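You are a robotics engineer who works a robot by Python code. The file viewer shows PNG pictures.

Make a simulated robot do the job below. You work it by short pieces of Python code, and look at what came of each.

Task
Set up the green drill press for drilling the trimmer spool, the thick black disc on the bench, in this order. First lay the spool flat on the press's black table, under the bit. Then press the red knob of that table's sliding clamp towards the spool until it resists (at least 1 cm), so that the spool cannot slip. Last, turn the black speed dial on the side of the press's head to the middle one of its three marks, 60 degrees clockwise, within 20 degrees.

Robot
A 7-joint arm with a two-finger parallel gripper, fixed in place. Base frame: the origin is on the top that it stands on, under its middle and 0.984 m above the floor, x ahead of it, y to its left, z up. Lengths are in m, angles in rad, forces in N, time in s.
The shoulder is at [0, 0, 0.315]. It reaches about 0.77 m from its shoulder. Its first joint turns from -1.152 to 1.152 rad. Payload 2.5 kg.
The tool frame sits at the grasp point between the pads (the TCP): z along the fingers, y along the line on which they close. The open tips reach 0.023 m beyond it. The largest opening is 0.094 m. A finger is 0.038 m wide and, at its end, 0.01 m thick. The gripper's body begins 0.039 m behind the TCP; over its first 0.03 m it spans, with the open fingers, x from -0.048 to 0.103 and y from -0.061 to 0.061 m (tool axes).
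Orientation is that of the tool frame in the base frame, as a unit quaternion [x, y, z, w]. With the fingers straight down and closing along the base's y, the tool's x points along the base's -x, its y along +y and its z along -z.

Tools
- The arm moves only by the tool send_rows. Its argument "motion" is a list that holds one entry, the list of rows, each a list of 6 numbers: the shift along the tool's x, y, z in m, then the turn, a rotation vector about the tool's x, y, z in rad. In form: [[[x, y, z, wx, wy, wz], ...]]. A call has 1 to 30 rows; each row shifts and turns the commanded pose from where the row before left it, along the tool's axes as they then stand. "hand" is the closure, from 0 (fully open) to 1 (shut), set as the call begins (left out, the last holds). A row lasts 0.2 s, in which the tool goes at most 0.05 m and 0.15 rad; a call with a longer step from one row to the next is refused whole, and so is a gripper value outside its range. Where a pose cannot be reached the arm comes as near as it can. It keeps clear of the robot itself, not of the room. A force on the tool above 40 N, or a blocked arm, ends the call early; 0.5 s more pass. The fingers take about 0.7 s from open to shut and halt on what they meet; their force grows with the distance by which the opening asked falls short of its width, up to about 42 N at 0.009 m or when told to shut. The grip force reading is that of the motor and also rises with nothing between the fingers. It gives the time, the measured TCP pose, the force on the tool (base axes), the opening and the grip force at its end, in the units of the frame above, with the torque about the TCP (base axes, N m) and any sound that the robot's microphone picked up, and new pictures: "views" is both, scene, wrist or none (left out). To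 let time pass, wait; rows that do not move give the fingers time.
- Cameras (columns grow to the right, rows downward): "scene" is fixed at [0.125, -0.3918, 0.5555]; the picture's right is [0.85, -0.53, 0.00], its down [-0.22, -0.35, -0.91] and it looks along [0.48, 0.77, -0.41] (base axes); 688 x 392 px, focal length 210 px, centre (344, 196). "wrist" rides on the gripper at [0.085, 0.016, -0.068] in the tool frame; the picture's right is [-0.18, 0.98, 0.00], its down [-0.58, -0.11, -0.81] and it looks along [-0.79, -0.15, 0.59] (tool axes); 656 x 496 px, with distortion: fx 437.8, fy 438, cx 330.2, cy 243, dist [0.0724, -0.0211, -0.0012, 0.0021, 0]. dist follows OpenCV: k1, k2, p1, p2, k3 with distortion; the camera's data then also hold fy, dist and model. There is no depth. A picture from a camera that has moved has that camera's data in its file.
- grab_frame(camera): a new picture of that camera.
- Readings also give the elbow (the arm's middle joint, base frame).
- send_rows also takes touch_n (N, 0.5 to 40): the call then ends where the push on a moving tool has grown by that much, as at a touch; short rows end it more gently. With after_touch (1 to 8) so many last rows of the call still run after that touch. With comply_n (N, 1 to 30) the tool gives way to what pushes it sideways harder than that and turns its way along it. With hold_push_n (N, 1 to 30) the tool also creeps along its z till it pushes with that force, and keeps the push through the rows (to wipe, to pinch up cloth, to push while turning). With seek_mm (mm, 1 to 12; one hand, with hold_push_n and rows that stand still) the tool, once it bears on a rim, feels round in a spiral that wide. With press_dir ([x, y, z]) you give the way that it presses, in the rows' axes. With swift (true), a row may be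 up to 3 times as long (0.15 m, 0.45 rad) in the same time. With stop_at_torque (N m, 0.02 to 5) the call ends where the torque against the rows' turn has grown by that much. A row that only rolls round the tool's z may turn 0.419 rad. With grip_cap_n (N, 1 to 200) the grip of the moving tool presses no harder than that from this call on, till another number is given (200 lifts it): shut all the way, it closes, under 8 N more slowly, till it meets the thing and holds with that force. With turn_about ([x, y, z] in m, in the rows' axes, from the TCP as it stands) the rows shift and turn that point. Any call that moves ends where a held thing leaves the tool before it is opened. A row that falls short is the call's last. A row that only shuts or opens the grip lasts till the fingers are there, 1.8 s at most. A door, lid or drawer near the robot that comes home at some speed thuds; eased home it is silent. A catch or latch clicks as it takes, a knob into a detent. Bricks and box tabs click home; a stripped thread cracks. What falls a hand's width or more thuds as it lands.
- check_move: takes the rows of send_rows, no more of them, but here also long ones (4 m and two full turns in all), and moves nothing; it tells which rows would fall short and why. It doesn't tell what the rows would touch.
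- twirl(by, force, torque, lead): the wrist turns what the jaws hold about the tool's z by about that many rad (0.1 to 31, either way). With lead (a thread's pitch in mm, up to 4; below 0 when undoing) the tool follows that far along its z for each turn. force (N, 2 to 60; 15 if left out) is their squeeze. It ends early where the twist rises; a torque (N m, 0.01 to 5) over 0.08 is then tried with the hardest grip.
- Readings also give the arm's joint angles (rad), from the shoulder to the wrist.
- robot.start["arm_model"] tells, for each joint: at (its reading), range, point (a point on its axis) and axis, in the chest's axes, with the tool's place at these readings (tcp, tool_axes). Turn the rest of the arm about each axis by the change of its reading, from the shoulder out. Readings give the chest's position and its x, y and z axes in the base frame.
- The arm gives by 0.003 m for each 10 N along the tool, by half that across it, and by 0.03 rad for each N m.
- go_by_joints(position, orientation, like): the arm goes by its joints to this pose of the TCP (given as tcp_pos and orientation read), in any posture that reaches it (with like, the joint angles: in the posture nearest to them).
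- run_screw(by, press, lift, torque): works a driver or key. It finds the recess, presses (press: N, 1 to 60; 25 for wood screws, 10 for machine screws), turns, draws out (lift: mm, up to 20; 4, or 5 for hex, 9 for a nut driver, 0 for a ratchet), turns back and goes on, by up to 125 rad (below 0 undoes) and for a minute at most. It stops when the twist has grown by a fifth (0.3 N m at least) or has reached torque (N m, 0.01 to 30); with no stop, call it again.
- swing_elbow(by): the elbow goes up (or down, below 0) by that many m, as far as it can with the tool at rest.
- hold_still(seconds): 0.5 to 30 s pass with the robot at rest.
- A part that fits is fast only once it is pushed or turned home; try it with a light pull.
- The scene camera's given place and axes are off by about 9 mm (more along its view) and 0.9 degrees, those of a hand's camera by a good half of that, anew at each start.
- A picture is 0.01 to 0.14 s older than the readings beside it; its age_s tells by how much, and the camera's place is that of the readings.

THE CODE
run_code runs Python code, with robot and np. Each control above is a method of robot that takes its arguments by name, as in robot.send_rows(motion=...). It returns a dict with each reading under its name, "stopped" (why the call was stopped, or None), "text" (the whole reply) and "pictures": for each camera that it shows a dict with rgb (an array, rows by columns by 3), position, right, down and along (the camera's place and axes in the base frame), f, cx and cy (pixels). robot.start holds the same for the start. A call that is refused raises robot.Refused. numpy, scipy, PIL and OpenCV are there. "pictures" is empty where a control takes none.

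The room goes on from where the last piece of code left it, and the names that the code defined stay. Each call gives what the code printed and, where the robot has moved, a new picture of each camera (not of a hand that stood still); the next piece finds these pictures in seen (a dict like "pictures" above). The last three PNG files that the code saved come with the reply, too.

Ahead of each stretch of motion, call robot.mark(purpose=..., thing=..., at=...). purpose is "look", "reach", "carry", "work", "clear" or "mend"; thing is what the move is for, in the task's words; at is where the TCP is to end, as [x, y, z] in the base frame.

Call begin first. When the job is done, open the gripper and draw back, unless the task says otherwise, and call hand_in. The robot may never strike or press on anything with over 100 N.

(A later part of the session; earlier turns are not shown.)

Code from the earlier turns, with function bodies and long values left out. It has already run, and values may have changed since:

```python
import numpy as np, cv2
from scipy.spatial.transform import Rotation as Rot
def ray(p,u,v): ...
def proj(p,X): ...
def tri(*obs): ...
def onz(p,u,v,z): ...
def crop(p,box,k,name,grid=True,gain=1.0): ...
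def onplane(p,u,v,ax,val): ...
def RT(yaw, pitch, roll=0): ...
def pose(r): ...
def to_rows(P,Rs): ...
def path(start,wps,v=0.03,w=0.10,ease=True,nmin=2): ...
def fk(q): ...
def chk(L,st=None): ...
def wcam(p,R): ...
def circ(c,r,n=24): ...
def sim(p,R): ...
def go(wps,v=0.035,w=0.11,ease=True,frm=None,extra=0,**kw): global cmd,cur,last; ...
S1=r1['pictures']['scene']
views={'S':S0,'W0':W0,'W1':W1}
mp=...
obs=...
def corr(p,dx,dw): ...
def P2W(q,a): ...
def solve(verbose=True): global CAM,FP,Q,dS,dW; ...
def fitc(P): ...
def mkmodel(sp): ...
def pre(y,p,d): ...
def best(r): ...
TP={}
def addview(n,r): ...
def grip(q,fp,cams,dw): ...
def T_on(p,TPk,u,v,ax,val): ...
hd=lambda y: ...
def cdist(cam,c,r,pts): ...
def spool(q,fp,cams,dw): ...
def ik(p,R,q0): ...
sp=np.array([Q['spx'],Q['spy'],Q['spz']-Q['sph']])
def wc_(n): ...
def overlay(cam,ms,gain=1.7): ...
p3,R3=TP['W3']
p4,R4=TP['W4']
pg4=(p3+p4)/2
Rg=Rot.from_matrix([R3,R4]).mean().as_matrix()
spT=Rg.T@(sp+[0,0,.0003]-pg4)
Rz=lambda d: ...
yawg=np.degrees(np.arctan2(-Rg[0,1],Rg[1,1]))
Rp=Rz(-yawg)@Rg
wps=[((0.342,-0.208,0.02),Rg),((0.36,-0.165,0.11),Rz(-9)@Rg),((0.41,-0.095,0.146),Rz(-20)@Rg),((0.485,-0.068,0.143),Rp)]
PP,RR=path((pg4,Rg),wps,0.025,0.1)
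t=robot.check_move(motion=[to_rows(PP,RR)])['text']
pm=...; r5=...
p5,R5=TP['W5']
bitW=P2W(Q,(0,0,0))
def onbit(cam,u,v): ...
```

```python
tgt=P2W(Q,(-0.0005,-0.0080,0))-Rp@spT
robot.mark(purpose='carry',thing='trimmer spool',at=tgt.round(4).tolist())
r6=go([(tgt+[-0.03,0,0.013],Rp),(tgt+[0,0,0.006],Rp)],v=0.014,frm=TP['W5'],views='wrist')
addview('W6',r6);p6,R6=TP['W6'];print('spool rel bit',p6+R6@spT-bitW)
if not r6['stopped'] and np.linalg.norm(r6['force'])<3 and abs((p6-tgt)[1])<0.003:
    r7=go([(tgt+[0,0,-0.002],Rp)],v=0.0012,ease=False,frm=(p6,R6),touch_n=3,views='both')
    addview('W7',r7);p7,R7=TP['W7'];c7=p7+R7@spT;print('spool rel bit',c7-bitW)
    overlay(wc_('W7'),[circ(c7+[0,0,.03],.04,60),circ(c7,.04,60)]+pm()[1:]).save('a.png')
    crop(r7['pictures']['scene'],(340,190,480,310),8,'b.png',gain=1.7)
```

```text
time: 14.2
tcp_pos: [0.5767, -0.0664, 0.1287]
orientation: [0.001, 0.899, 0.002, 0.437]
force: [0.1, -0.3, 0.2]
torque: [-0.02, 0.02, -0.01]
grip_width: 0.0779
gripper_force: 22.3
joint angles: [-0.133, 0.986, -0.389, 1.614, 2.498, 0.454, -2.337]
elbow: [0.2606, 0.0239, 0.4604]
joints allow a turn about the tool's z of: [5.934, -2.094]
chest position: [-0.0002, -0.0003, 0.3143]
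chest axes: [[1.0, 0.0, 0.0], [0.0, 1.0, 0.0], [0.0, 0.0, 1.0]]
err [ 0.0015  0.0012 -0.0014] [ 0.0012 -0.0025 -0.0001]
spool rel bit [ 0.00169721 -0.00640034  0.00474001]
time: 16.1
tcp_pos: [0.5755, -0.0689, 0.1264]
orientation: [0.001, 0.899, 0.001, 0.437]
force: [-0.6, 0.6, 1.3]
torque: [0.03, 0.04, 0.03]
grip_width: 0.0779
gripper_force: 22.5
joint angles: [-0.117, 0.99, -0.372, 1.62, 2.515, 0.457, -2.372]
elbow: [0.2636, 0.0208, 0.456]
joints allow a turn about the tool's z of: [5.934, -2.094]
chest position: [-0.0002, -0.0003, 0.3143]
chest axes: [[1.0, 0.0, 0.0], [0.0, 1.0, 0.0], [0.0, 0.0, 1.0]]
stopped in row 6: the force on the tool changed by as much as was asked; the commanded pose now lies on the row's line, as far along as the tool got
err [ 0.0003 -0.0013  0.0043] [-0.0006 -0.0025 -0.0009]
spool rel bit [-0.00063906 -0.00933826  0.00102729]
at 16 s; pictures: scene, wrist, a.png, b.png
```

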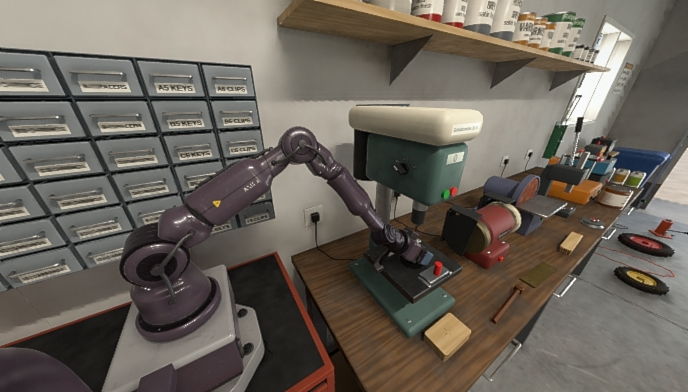

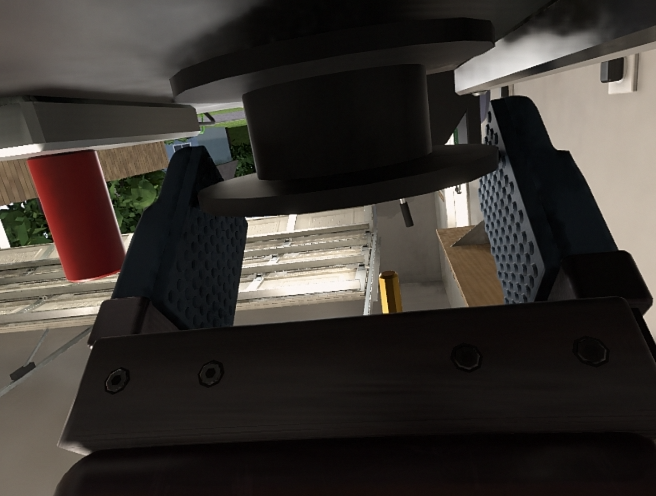

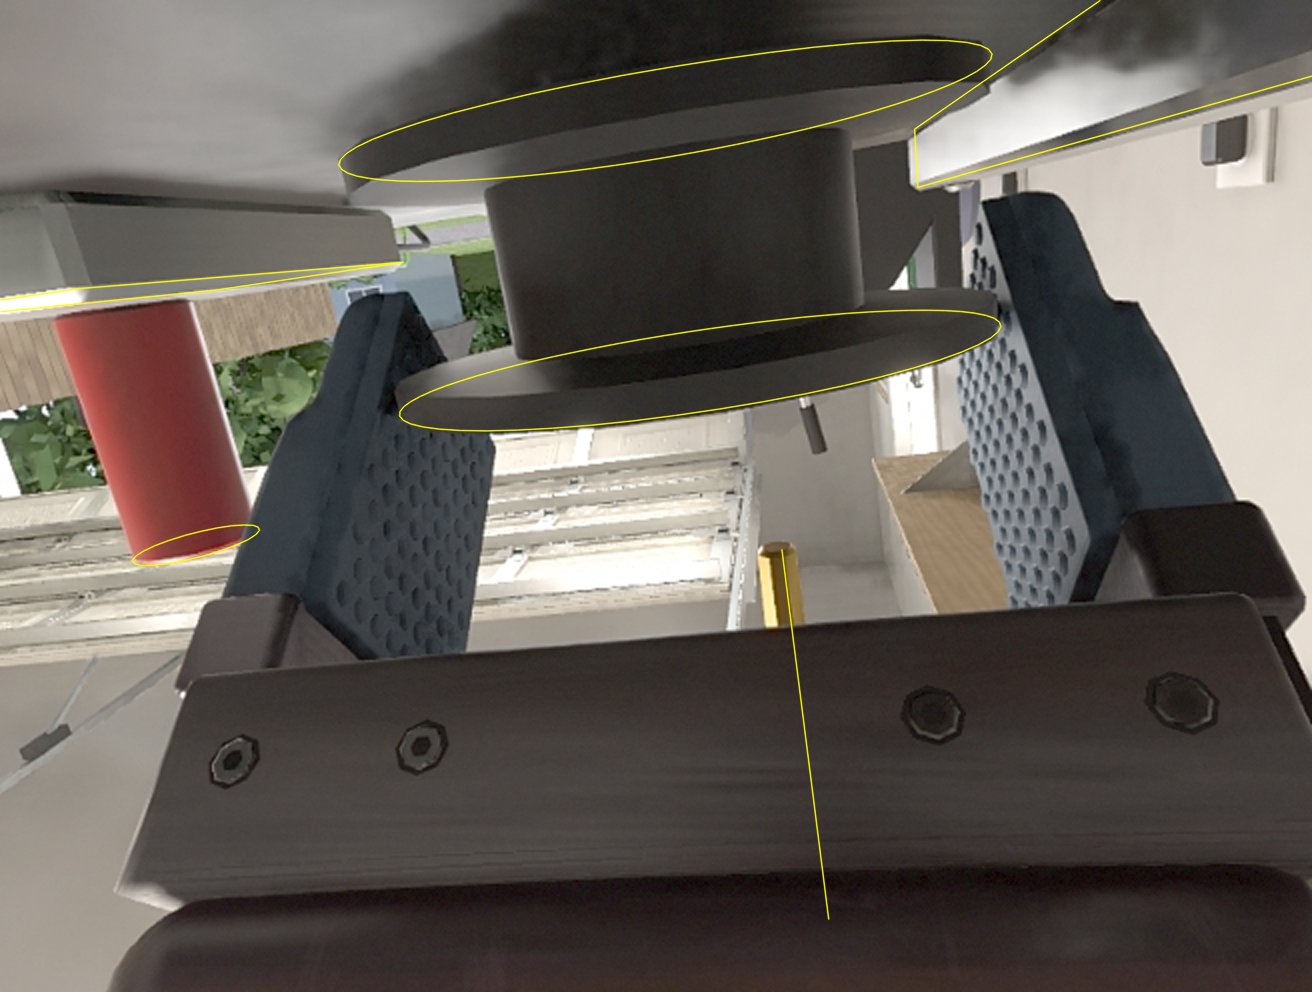

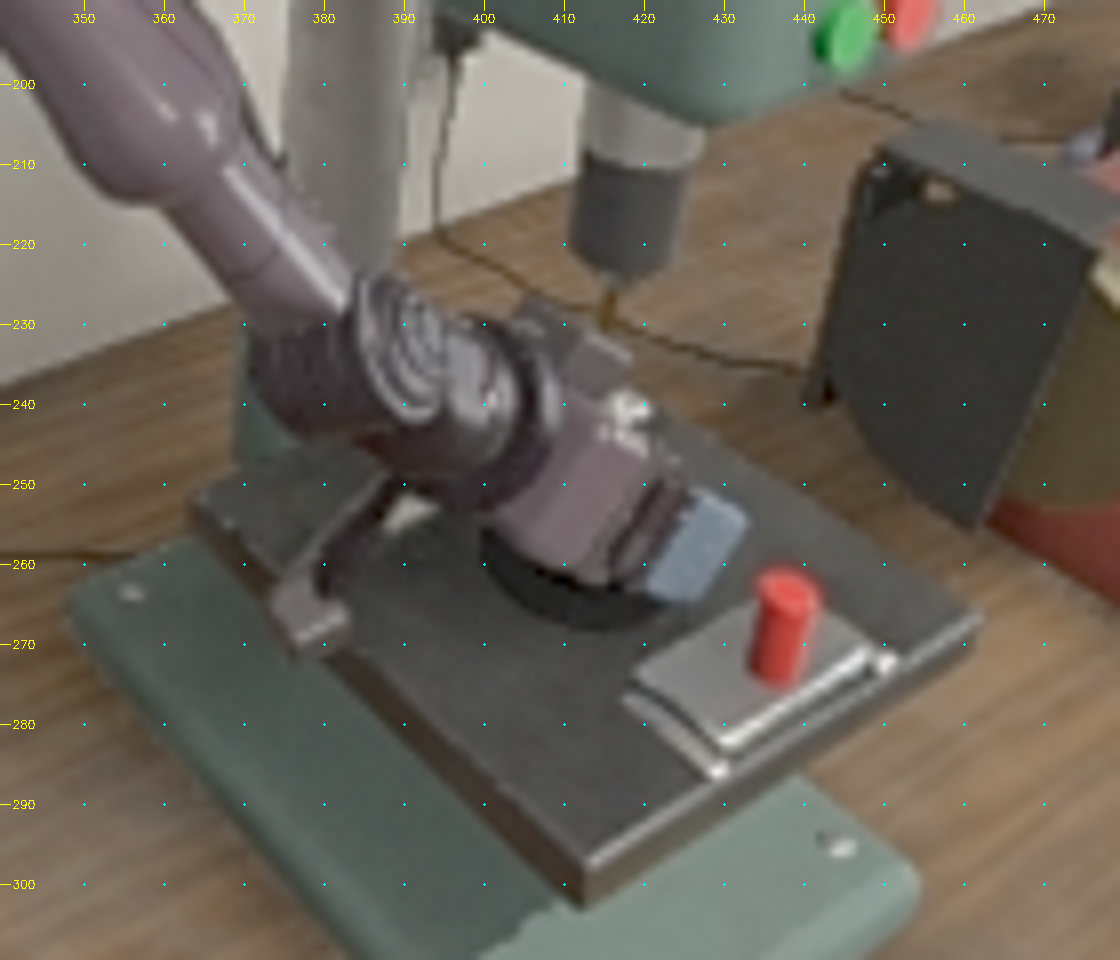

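```python
t8=p7+[0,0.003,0]
robot.mark(purpose='carry',thing='trimmer spool',at=t8.round(4).tolist())
r8=go([(t8,R7)],v=0.003,ease=False,frm=(p7,R7))
p8,R8=best(r8)
back=P2W(Q,(-0.068,-0.02,0.068))
robot.mark(purpose='clear',thing='trimmer spool',at=back.round(4).tolist())
PP,RR=path((p8,R8),[(p8+[-0.03,0,0.012],Rp),(back,Rp)],0.016,0.1)
r9=robot.send_rows(motion=[[[0.]*6]+to_rows(PP,RR)],hand=0.0,views='both');print(r9['text'])
addview('W9',r9);p9,R9=TP['W9'];c8=p8+R8@spT;print(c8-bitW)
overlay(wc_('W9'),[circ(c8+[0,0,.03],.04,60),circ(c8,.04,60)]+pm()[1:]).save('a.png')
crop(r9['pictures']['scene'],(340,190,480,310),8,'b.png',gain=1.7)
```

```text
time: 16.8
tcp_pos: [0.575, -0.0643, 0.1242]
orientation: [0.002, 0.899, 0.001, 0.438]
force: [0.2, -1.4, 0.0]
torque: [0.0, 0.06, 0.0]
grip_width: 0.0779
gripper_force: 23.0
joint angles: [-0.126, 0.99, -0.375, 1.62, 2.525, 0.454, -2.374]
elbow: [0.2659, 0.0279, 0.4566]
joints allow a turn about the tool's z of: [5.934, -2.094]
chest position: [-0.0002, -0.0003, 0.3143]
chest axes: [[1.0, 0.0, 0.0], [0.0, 1.0, 0.0], [0.0, 0.0, 1.0]]
err [ 0.0001  0.0016 -0.0009] [ 0.0015 -0.0019 -0.0017]
time: 18.8
tcp_pos: [0.5123, -0.0803, 0.1493]
orientation: [0.003, 0.901, 0.003, 0.434]
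force: [0.1, 0.2, 0.3]
torque: [-0.02, 0.01, 0.01]
grip_width: 0.0941
gripper_force: 0.0
joint angles: [-0.162, 0.829, -0.457, 1.908, 2.52, 0.586, -2.424]
elbow: [0.2347, 0.0274, 0.4988]
joints allow a turn about the tool's z of: [6.109, -1.92]
chest position: [-0.0002, -0.0003, 0.3143]
chest axes: [[1.0, 0.0, 0.0], [0.0, 1.0, 0.0], [0.0, 0.0, 1.0]]
[-0.00043133 -0.00525849  0.00045281]
at 19 s; pictures: scene, wrist, a.png, b.png
```

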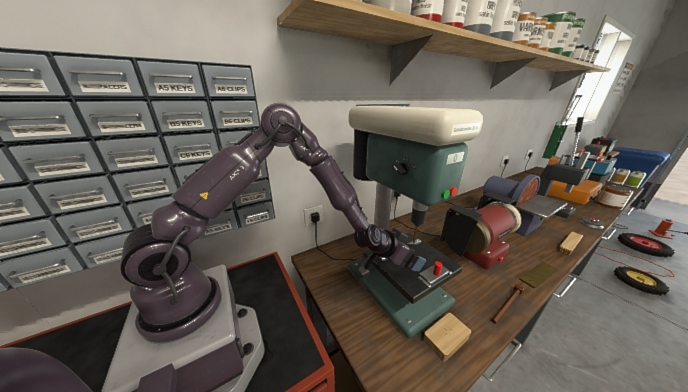

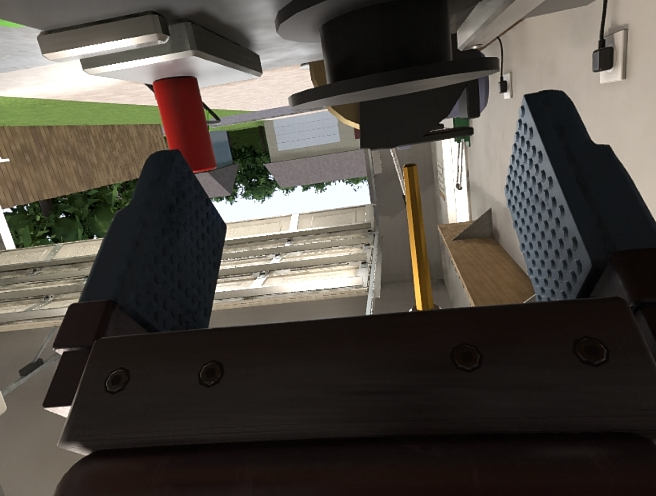

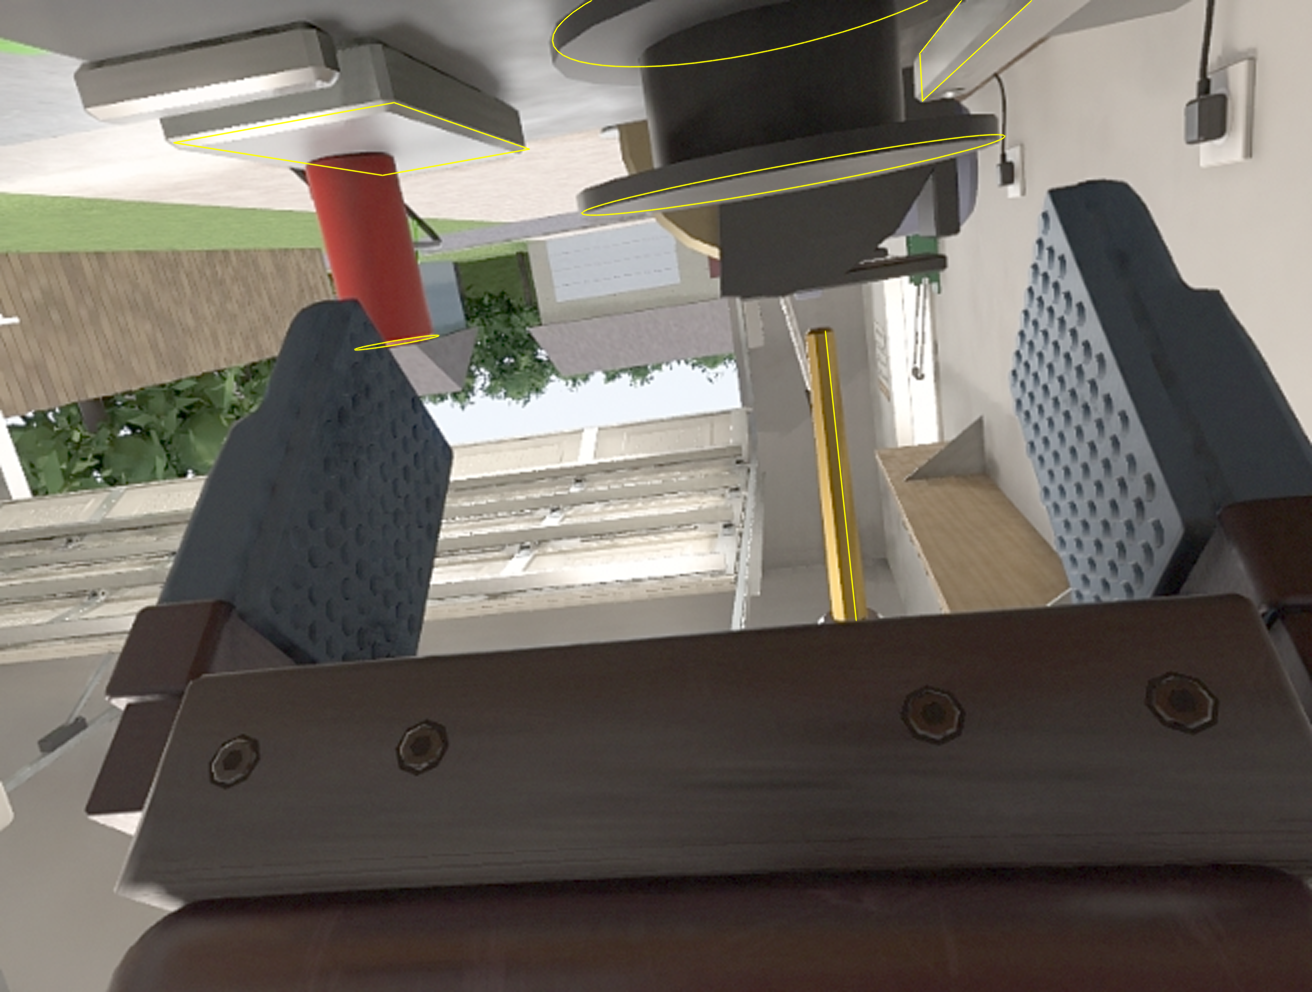

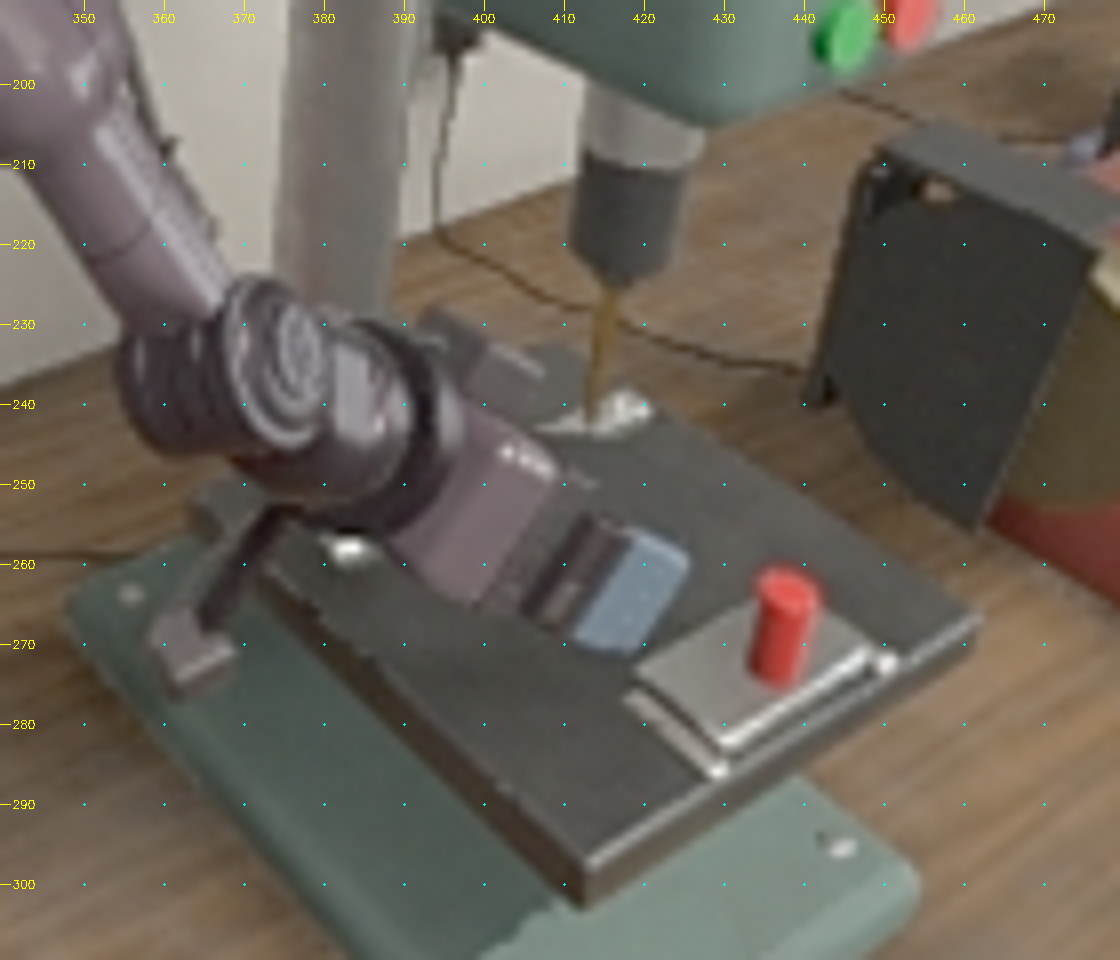

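```python
pk=P2W(Q,(-0.010,-0.125,0.049))
wps=[(P2W(Q,(-0.063,-0.10,0.06)),Rp),(P2W(Q,(-0.04,-0.125,0.053)),Rp),(pk,Rp)]
print(chk(wps+[(pk+[0,.04,0],Rp)],(p9,R9)))
robot.mark(purpose='reach',thing='red knob of the sliding clamp',at=pk.round(4).tolist())
r10=go(wps,v=0.02,frm=(p9,R9),hand=1.0,views='both')
addview('W10',r10);p10,R10=TP['W10']
overlay(wc_('W10'),[circ(c8+[0,0,.03],.04,60),circ(c8,.04,60)]+pm()[2:]).save('a.png')
crop(r10['pictures']['scene'],(340,190,480,310),8,'b.png',gain=1.7)
```

```text
every row is in reach
time: 21.2
tcp_pos: [0.547, -0.1808, 0.1352]
orientation: [-0.011, 0.901, 0.01, 0.433]
force: [-2.0, -0.4, 1.7]
torque: [0.02, 0.0, 0.06]
grip_width: 0.0397
gripper_force: 0.0
joint angles: [0.134, 0.984, -0.407, 1.59, 2.129, 0.623, -2.187]
elbow: [0.2607, -0.0475, 0.4619]
joints allow a turn about the tool's z of: [6.283, -1.92]
chest position: [-0.0002, -0.0003, 0.3143]
chest axes: [[1.0, 0.0, 0.0], [0.0, 1.0, 0.0], [0.0, 0.0, 1.0]]
stops so far: 1, the hardest at 51 N
stopped in row 10: the force on the tool passed its limit at 51 N (the readings are from after the stop); the commanded pose is now the measured one
err [-0.0237  0.0037  0.0054] [0.0051 0.0064 0.0285]
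at 21 s; hardest force stop 51 N; pictures: scene, wrist, a.png, b.png
```

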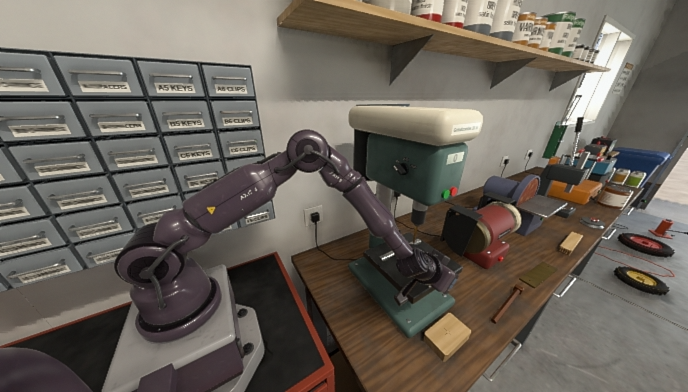

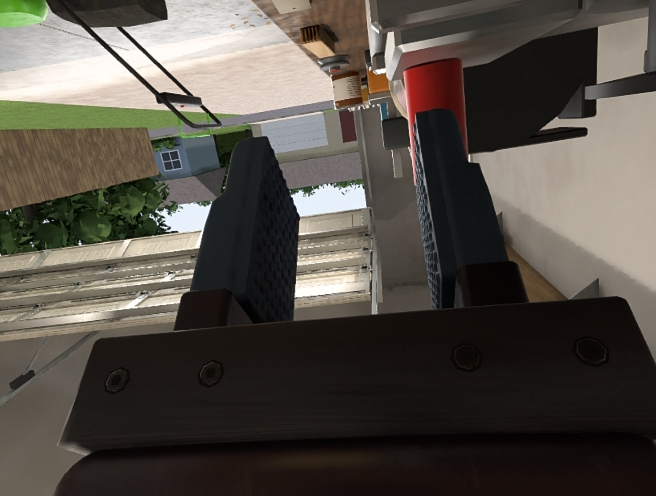

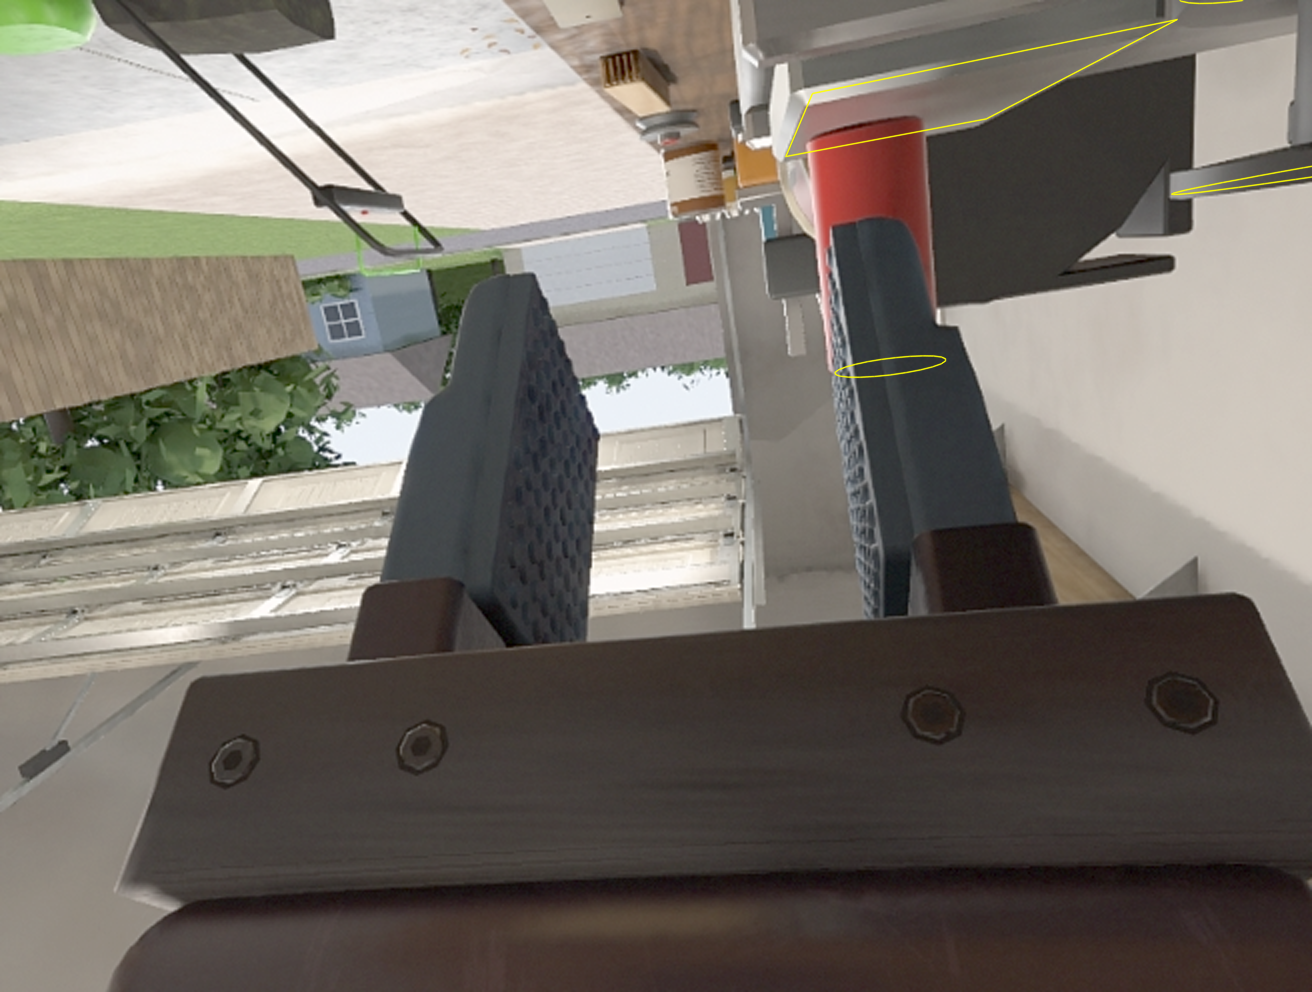

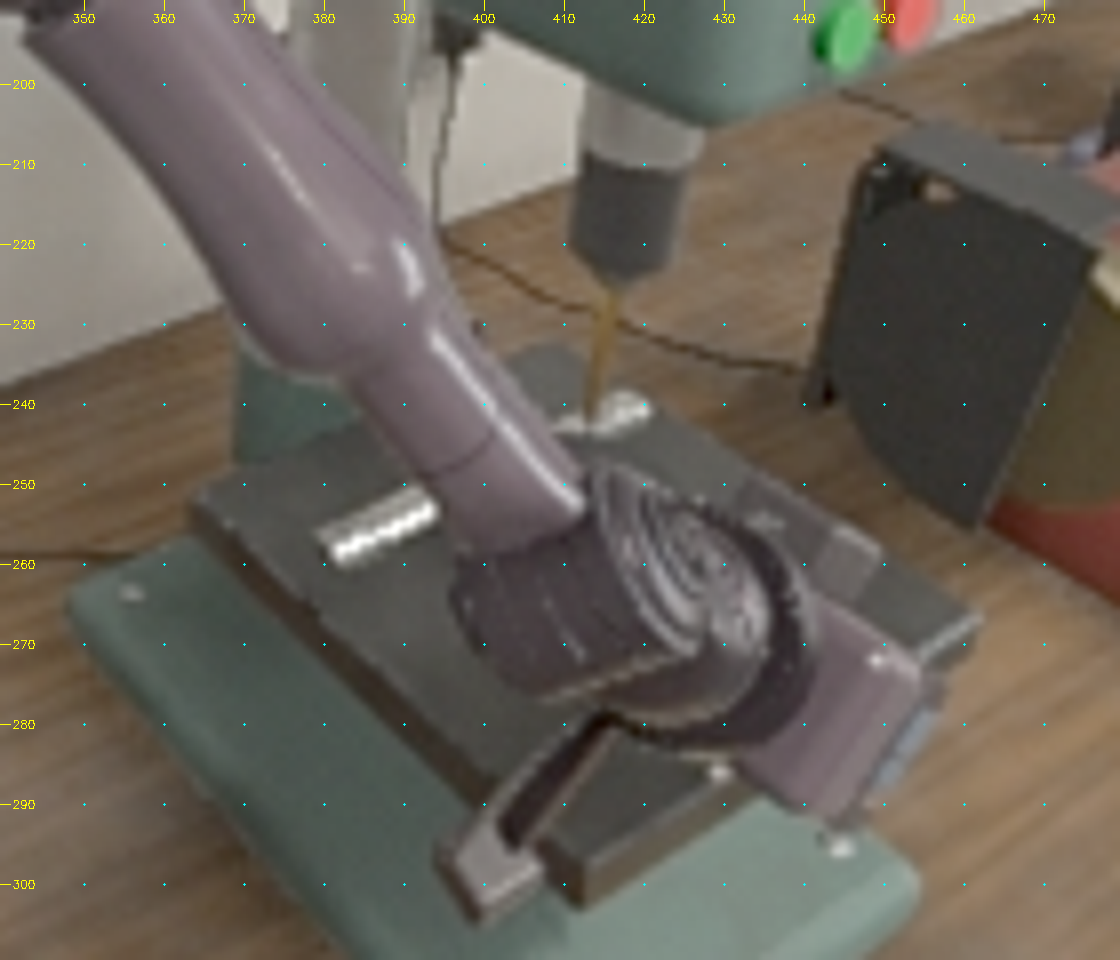

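```python
b=np.array([p10[0]-0.006,pk[1],p10[2]])
robot.mark(purpose='mend',thing='red knob of the sliding clamp',at=b.round(4).tolist())
r11=go([(b,Rp)],v=0.005,frm=(p10,R10),hand=1.0,grip_cap_n=200,extra=1)
if r11['grip_width']<0.003 and not r11['stopped']:
    robot.mark(purpose='reach',thing='red knob of the sliding clamp',at=pk.round(4).tolist())
    r12=go([(pk,Rp)],v=0.01,frm=best(r11),views='both')
    addview('W12',r12);p12,R12=TP['W12']
    overlay(wc_('W12'),[circ(c8+[0,0,.03],.04,60),circ(c8,.04,60)]+pm()[2:]).save('a.png')
```

```text
time: 22.2
tcp_pos: [0.541, -0.1837, 0.1347]
orientation: [0.002, 0.901, 0.0, 0.434]
force: [0.2, -0.6, -1.1]
torque: [-0.01, 0.02, 0.01]
grip_width: 0.0
gripper_force: 32.9
joint angles: [0.119, 0.974, -0.421, 1.625, 2.192, 0.616, -2.225]
elbow: [0.2579, -0.0413, 0.4639]
joints allow a turn about the tool's z of: [6.283, -1.92]
chest position: [-0.0002, -0.0003, 0.3143]
chest axes: [[1.0, 0.0, 0.0], [0.0, 1.0, 0.0], [0.0, 0.0, 1.0]]
stops so far: 1, the hardest at 51 N
err [ 0.0002  0.0008 -0.0001] [-0.0015  0.0047 -0.0036]
time: 23.5
tcp_pos: [0.5704, -0.1848, 0.1309]
orientation: [0.002, 0.899, 0.0, 0.437]
force: [-0.7, -0.9, 0.9]
torque: [0.01, -0.01, 0.01]
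grip_width: 0.0
gripper_force: 33.2
joint angles: [0.134, 1.042, -0.396, 1.48, 2.133, 0.565, -2.135]
elbow: [0.2676, -0.0458, 0.4453]
joints allow a turn about the tool's z of: [6.283, -1.92]
chest position: [-0.0002, -0.0003, 0.3143]
chest axes: [[1.0, 0.0, 0.0], [0.0, 1.0, 0.0], [0.0, 0.0, 1.0]]
stops so far: 1, the hardest at 51 N
err [-0.0003 -0.0003  0.0011] [-0.0015 -0.0025 -0.0036]
at 23 s; pictures: scene, wrist, a.png
```

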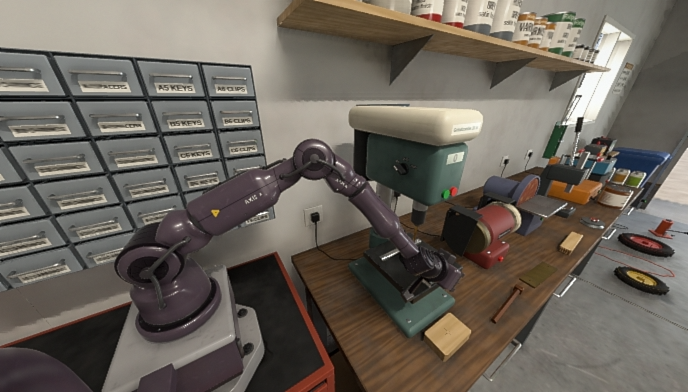

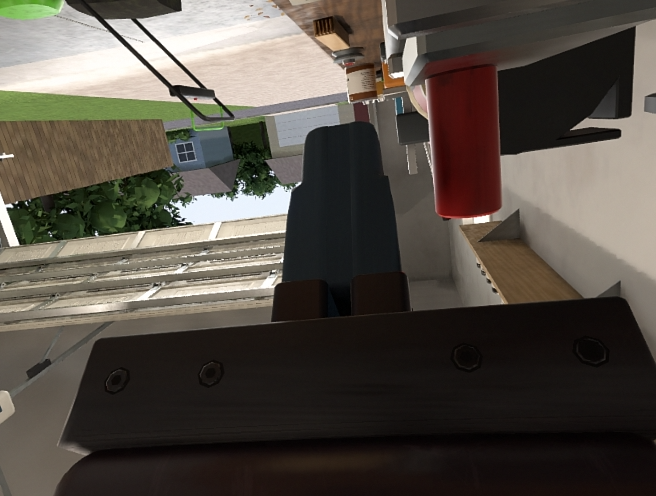

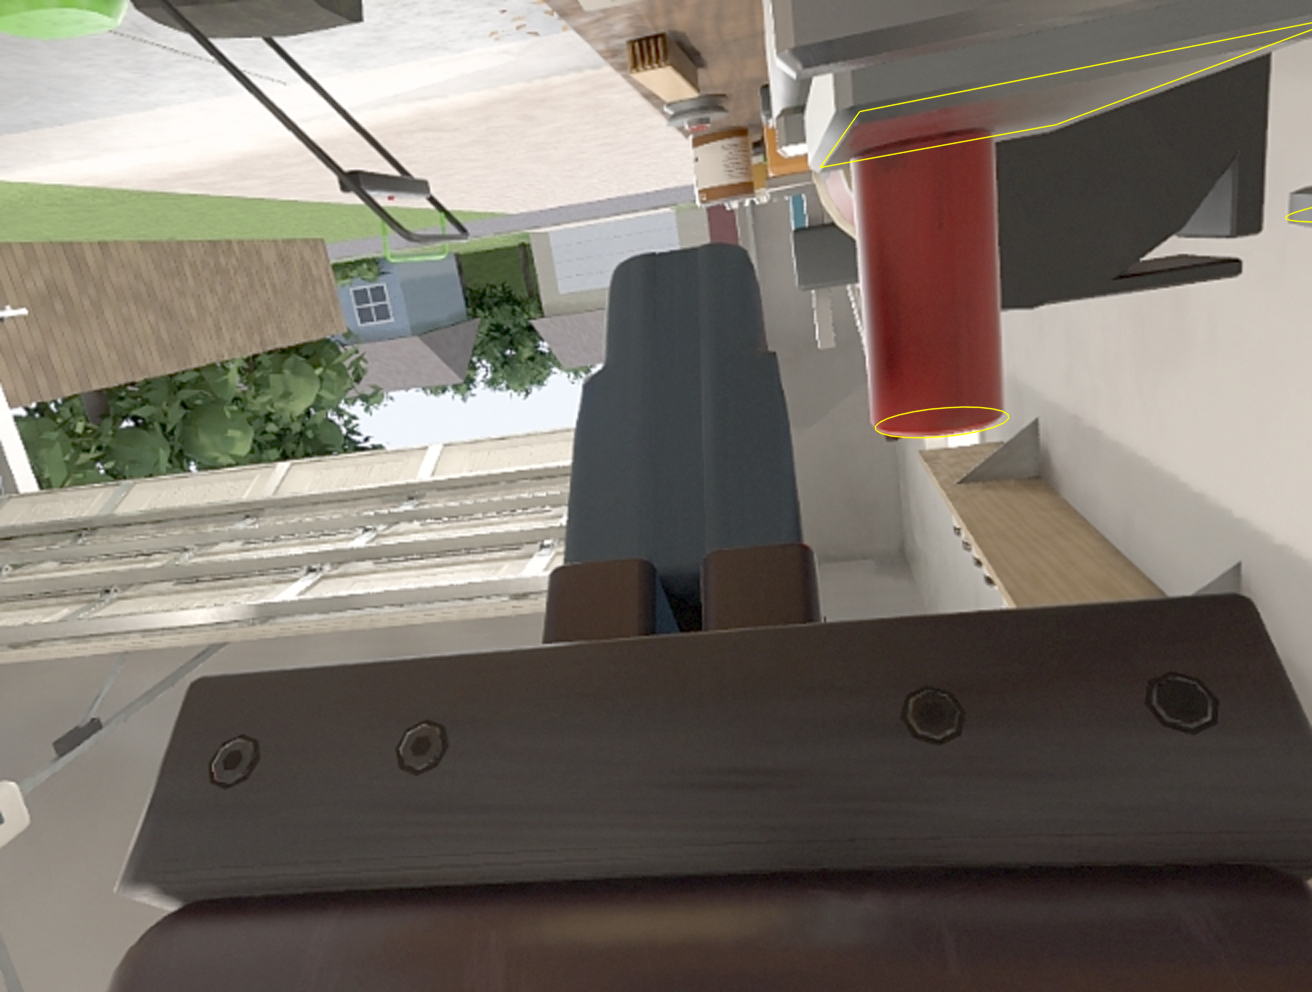

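```python
e=p12+[0,0.042,0]
robot.mark(purpose='work',thing='red knob of the sliding clamp',at=(p12+[0,.035,0]).round(4).tolist())
rows=to_rows([p12+[0,y,0] for y in np.r_[0,.005,.010,.014,.018,.022,.026,.029,.032,.034,.036,.038,.040,.042]],[R12]*14)
r13=robot.send_rows(motion=[rows],touch_n=15,views='both');print(r13['text'])
addview('W13',r13);p13,R13=TP['W13'];print(p13-p12)
sh=np.array([0,0.0205,0])
overlay(wc_('W13'),[circ(c8+[0,0,.03],.04,60),circ(c8,.04,60)]+[m+sh for m in pm()[3:]]+pm()[2:3]).save('a.png')
```

```text
time: 25.4
tcp_pos: [0.5714, -0.1674, 0.1303]
orientation: [0.006, 0.899, -0.003, 0.438]
force: [-0.4, 0.0, -0.5]
torque: [0.03, 0.03, 0.03]
grip_width: 0.0
gripper_force: 32.4
joint angles: [0.087, 1.03, -0.403, 1.515, 2.204, 0.548, -2.173]
elbow: [0.2658, -0.0349, 0.4464]
joints allow a turn about the tool's z of: [6.283, -1.92]
chest position: [-0.0002, -0.0003, 0.3143]
chest axes: [[1.0, 0.0, 0.0], [0.0, 1.0, 0.0], [0.0, 0.0, 1.0]]
stops so far: 1, the hardest at 51 N
stopped in row 7: the force on the tool changed by as much as was asked; the commanded pose now lies on the row's line, as far along as the tool got
[1.24227024e-03 1.73094969e-02 9.55487356e-07]
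at 25 s; pictures: scene, wrist, a.png
```

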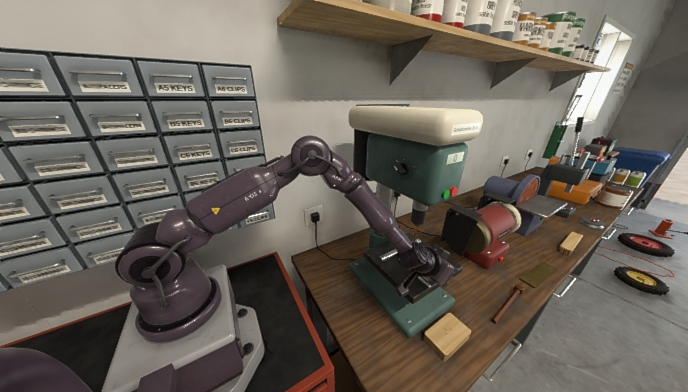

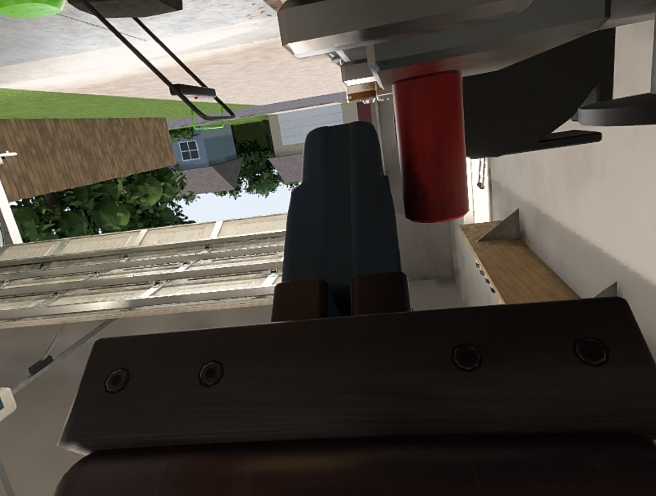

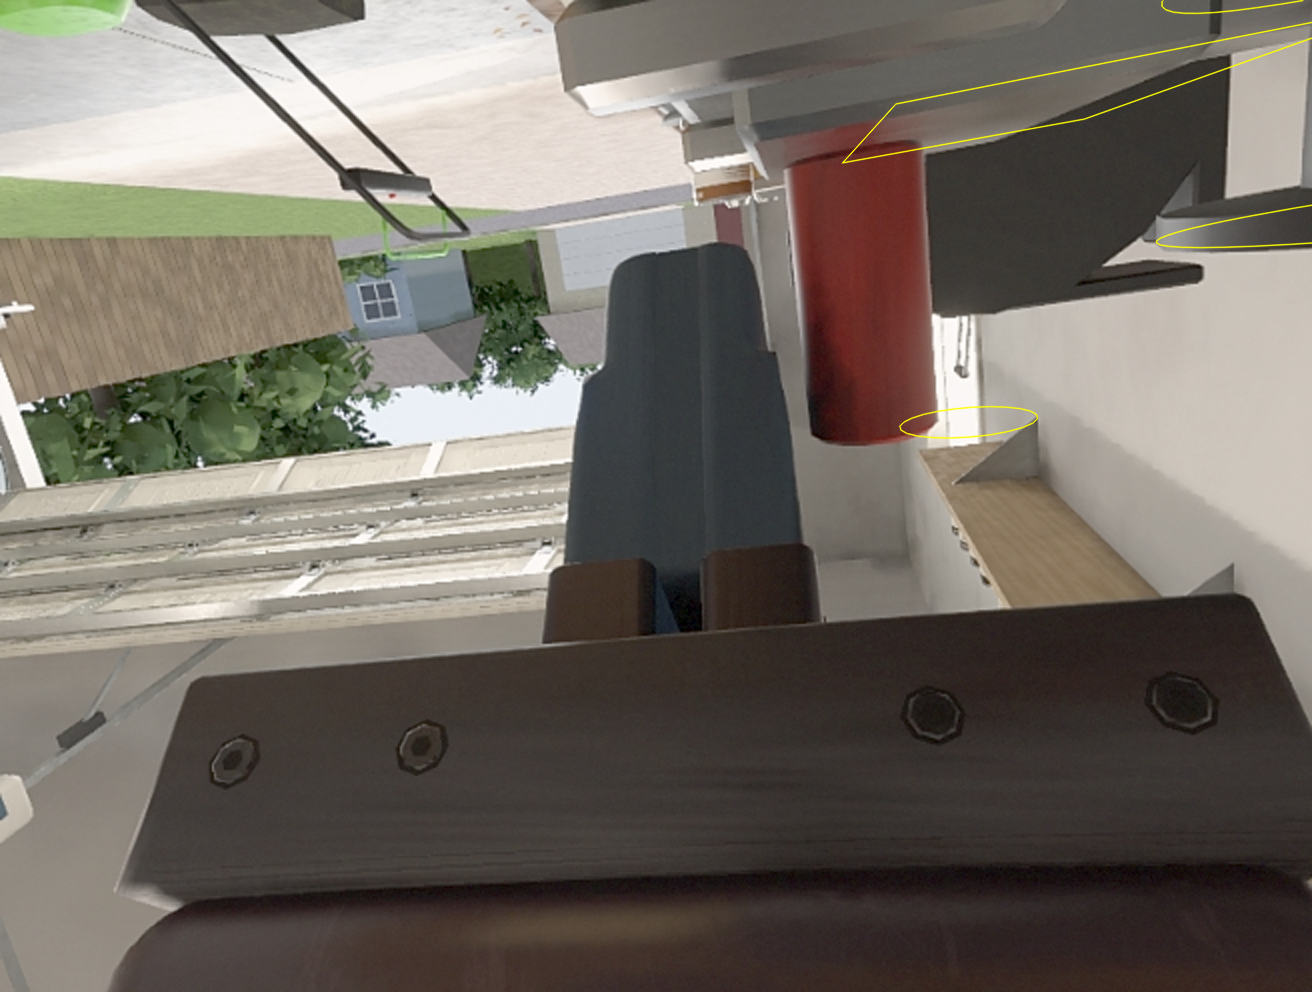

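```python
def knob_y(n,rows=(95,120,150,180,200)):
    c=wc_(n);a=c['rgb'].astype(float);red=(a[...,0]>1.7*a[...,1])&(a[...,0]>1.7*a[...,2])&(a[...,0]>25);out=[]
    for v in rows:
        u=np.where(red[v,385:])[0]+385
        if len(u)>10: out.append((onplane(c,u.min()-.5,v,0,bitW[0])[1],onplane(c,u.max()+.5,v,0,bitW[0])[1]))
    return (np.array(out)-bitW[1]).round(4)
print(knob_y('W12').T);print(knob_y('W13').T)
crop(views['W13'],(380,0,656,150),5,'a.png',gain=1.8)
crop(r13['pictures']['scene'],(360,220,480,320),10,'b.png',gain=1.7)
```

```text
[[-0.1002 -0.1001 -0.1002 -0.1003 -0.1008]
 [-0.0835 -0.083  -0.0838 -0.0836 -0.0838]]
[[-0.0922 -0.092  -0.092  -0.0922 -0.0883]
 [-0.0756 -0.0757 -0.0756 -0.0758 -0.0758]]
at 25 s; pictures: a.png, b.png
```

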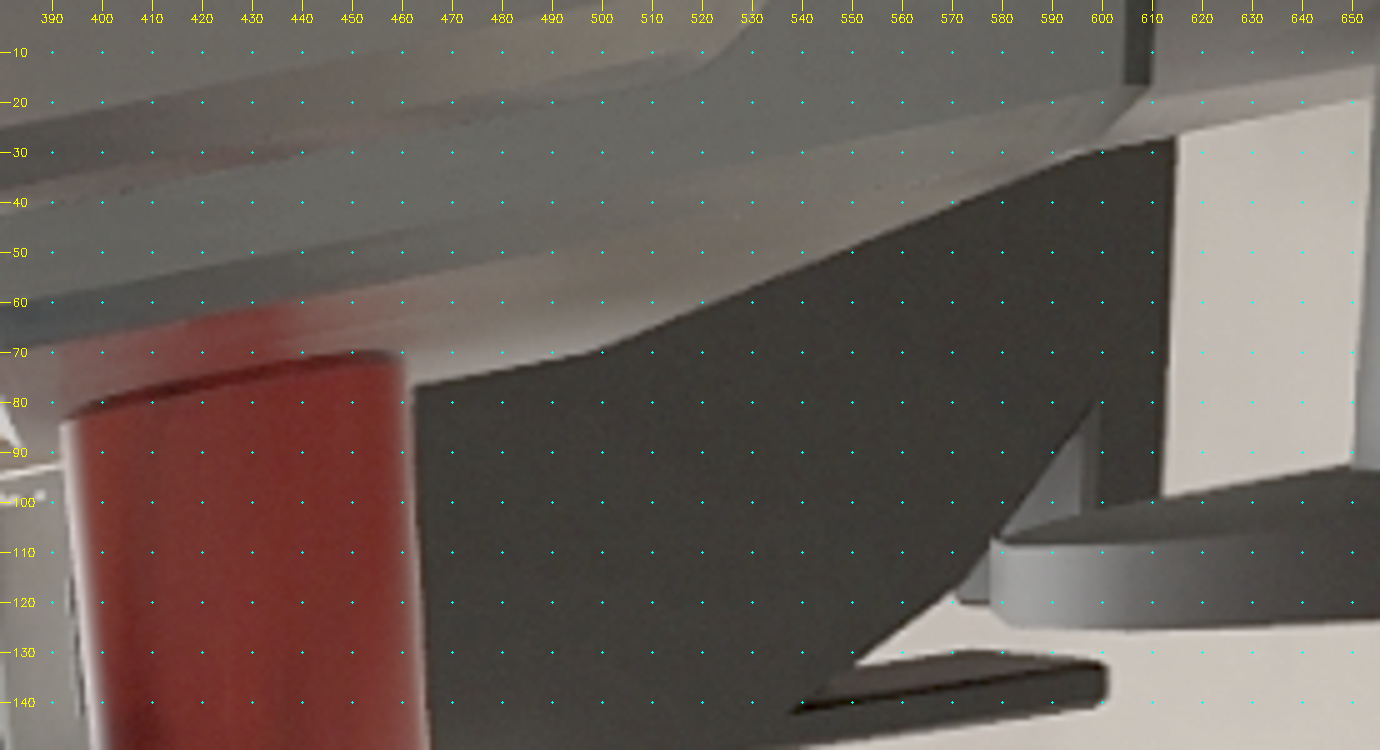

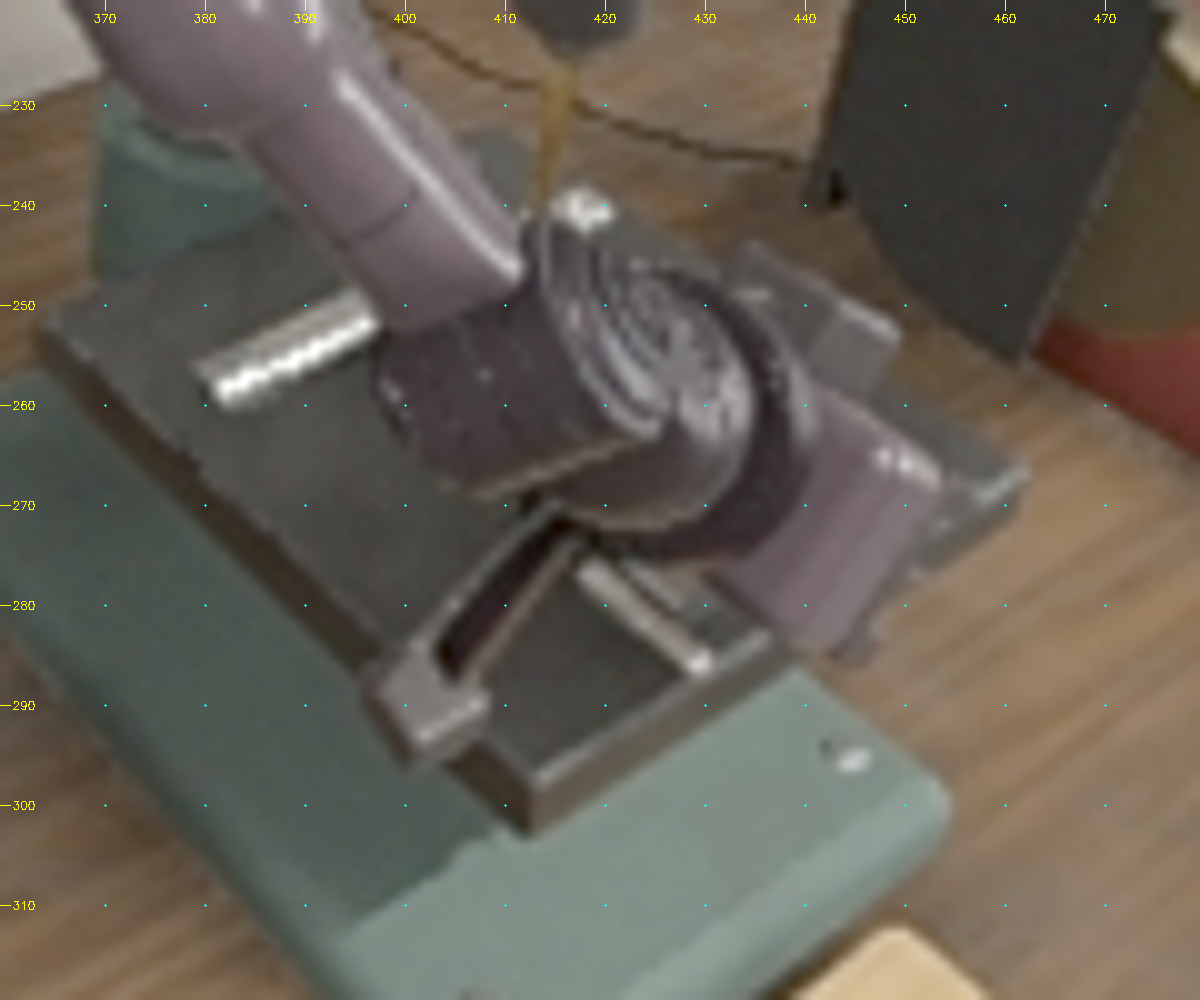

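```python
robot.mark(purpose='work',thing='red knob of the sliding clamp',at=(p13+[0,.019,0]).round(4).tolist())
ys=np.r_[0,.003,.006,.008,.010,.012,.014,.016,.018,.0195,.021,.022,.022,.022,.022]
rows=to_rows([p13+[0,y,0] for y in ys],[R13]*len(ys))
r14=robot.send_rows(motion=[rows],touch_n=30,views='both');print(r14['text'])
addview('W14',r14);p14,R14=TP['W14'];print(p14-p13)
print(knob_y('W14').T)
overlay(wc_('W14'),[circ(c8+[0,0,.03],.04,60),circ(c8,.04,60)]+[m+sh for m in pm()[3:]]+pm()[2:3]).save('a.png')
```

```text
time: 28.4
tcp_pos: [0.5692, -0.1502, 0.1293]
orientation: [0.002, 0.899, -0.003, 0.438]
force: [0.4, -3.9, 2.1]
mean force: [0.94, -4.0, 1.15]
torque: [-0.04, -0.01, -0.07]
grip_width: 0.0
gripper_force: 33.0
joint angles: [0.04, 1.016, -0.41, 1.552, 2.264, 0.541, -2.211]
elbow: [0.271, -0.021, 0.4524]
joints allow a turn about the tool's z of: [6.283, -1.92]
chest position: [-0.0002, -0.0003, 0.3143]
chest axes: [[1.0, 0.0, 0.0], [0.0, 1.0, 0.0], [0.0, 0.0, 1.0]]
stops so far: 1, the hardest at 51 N
[-0.00114109  0.01775952 -0.00011176]
[[-0.0774 -0.078  -0.0786 -0.0758 -0.0747]
 [-0.0643 -0.0642 -0.0642 -0.0643 -0.0644]]
at 28 s; pictures: scene, wrist, a.png
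```

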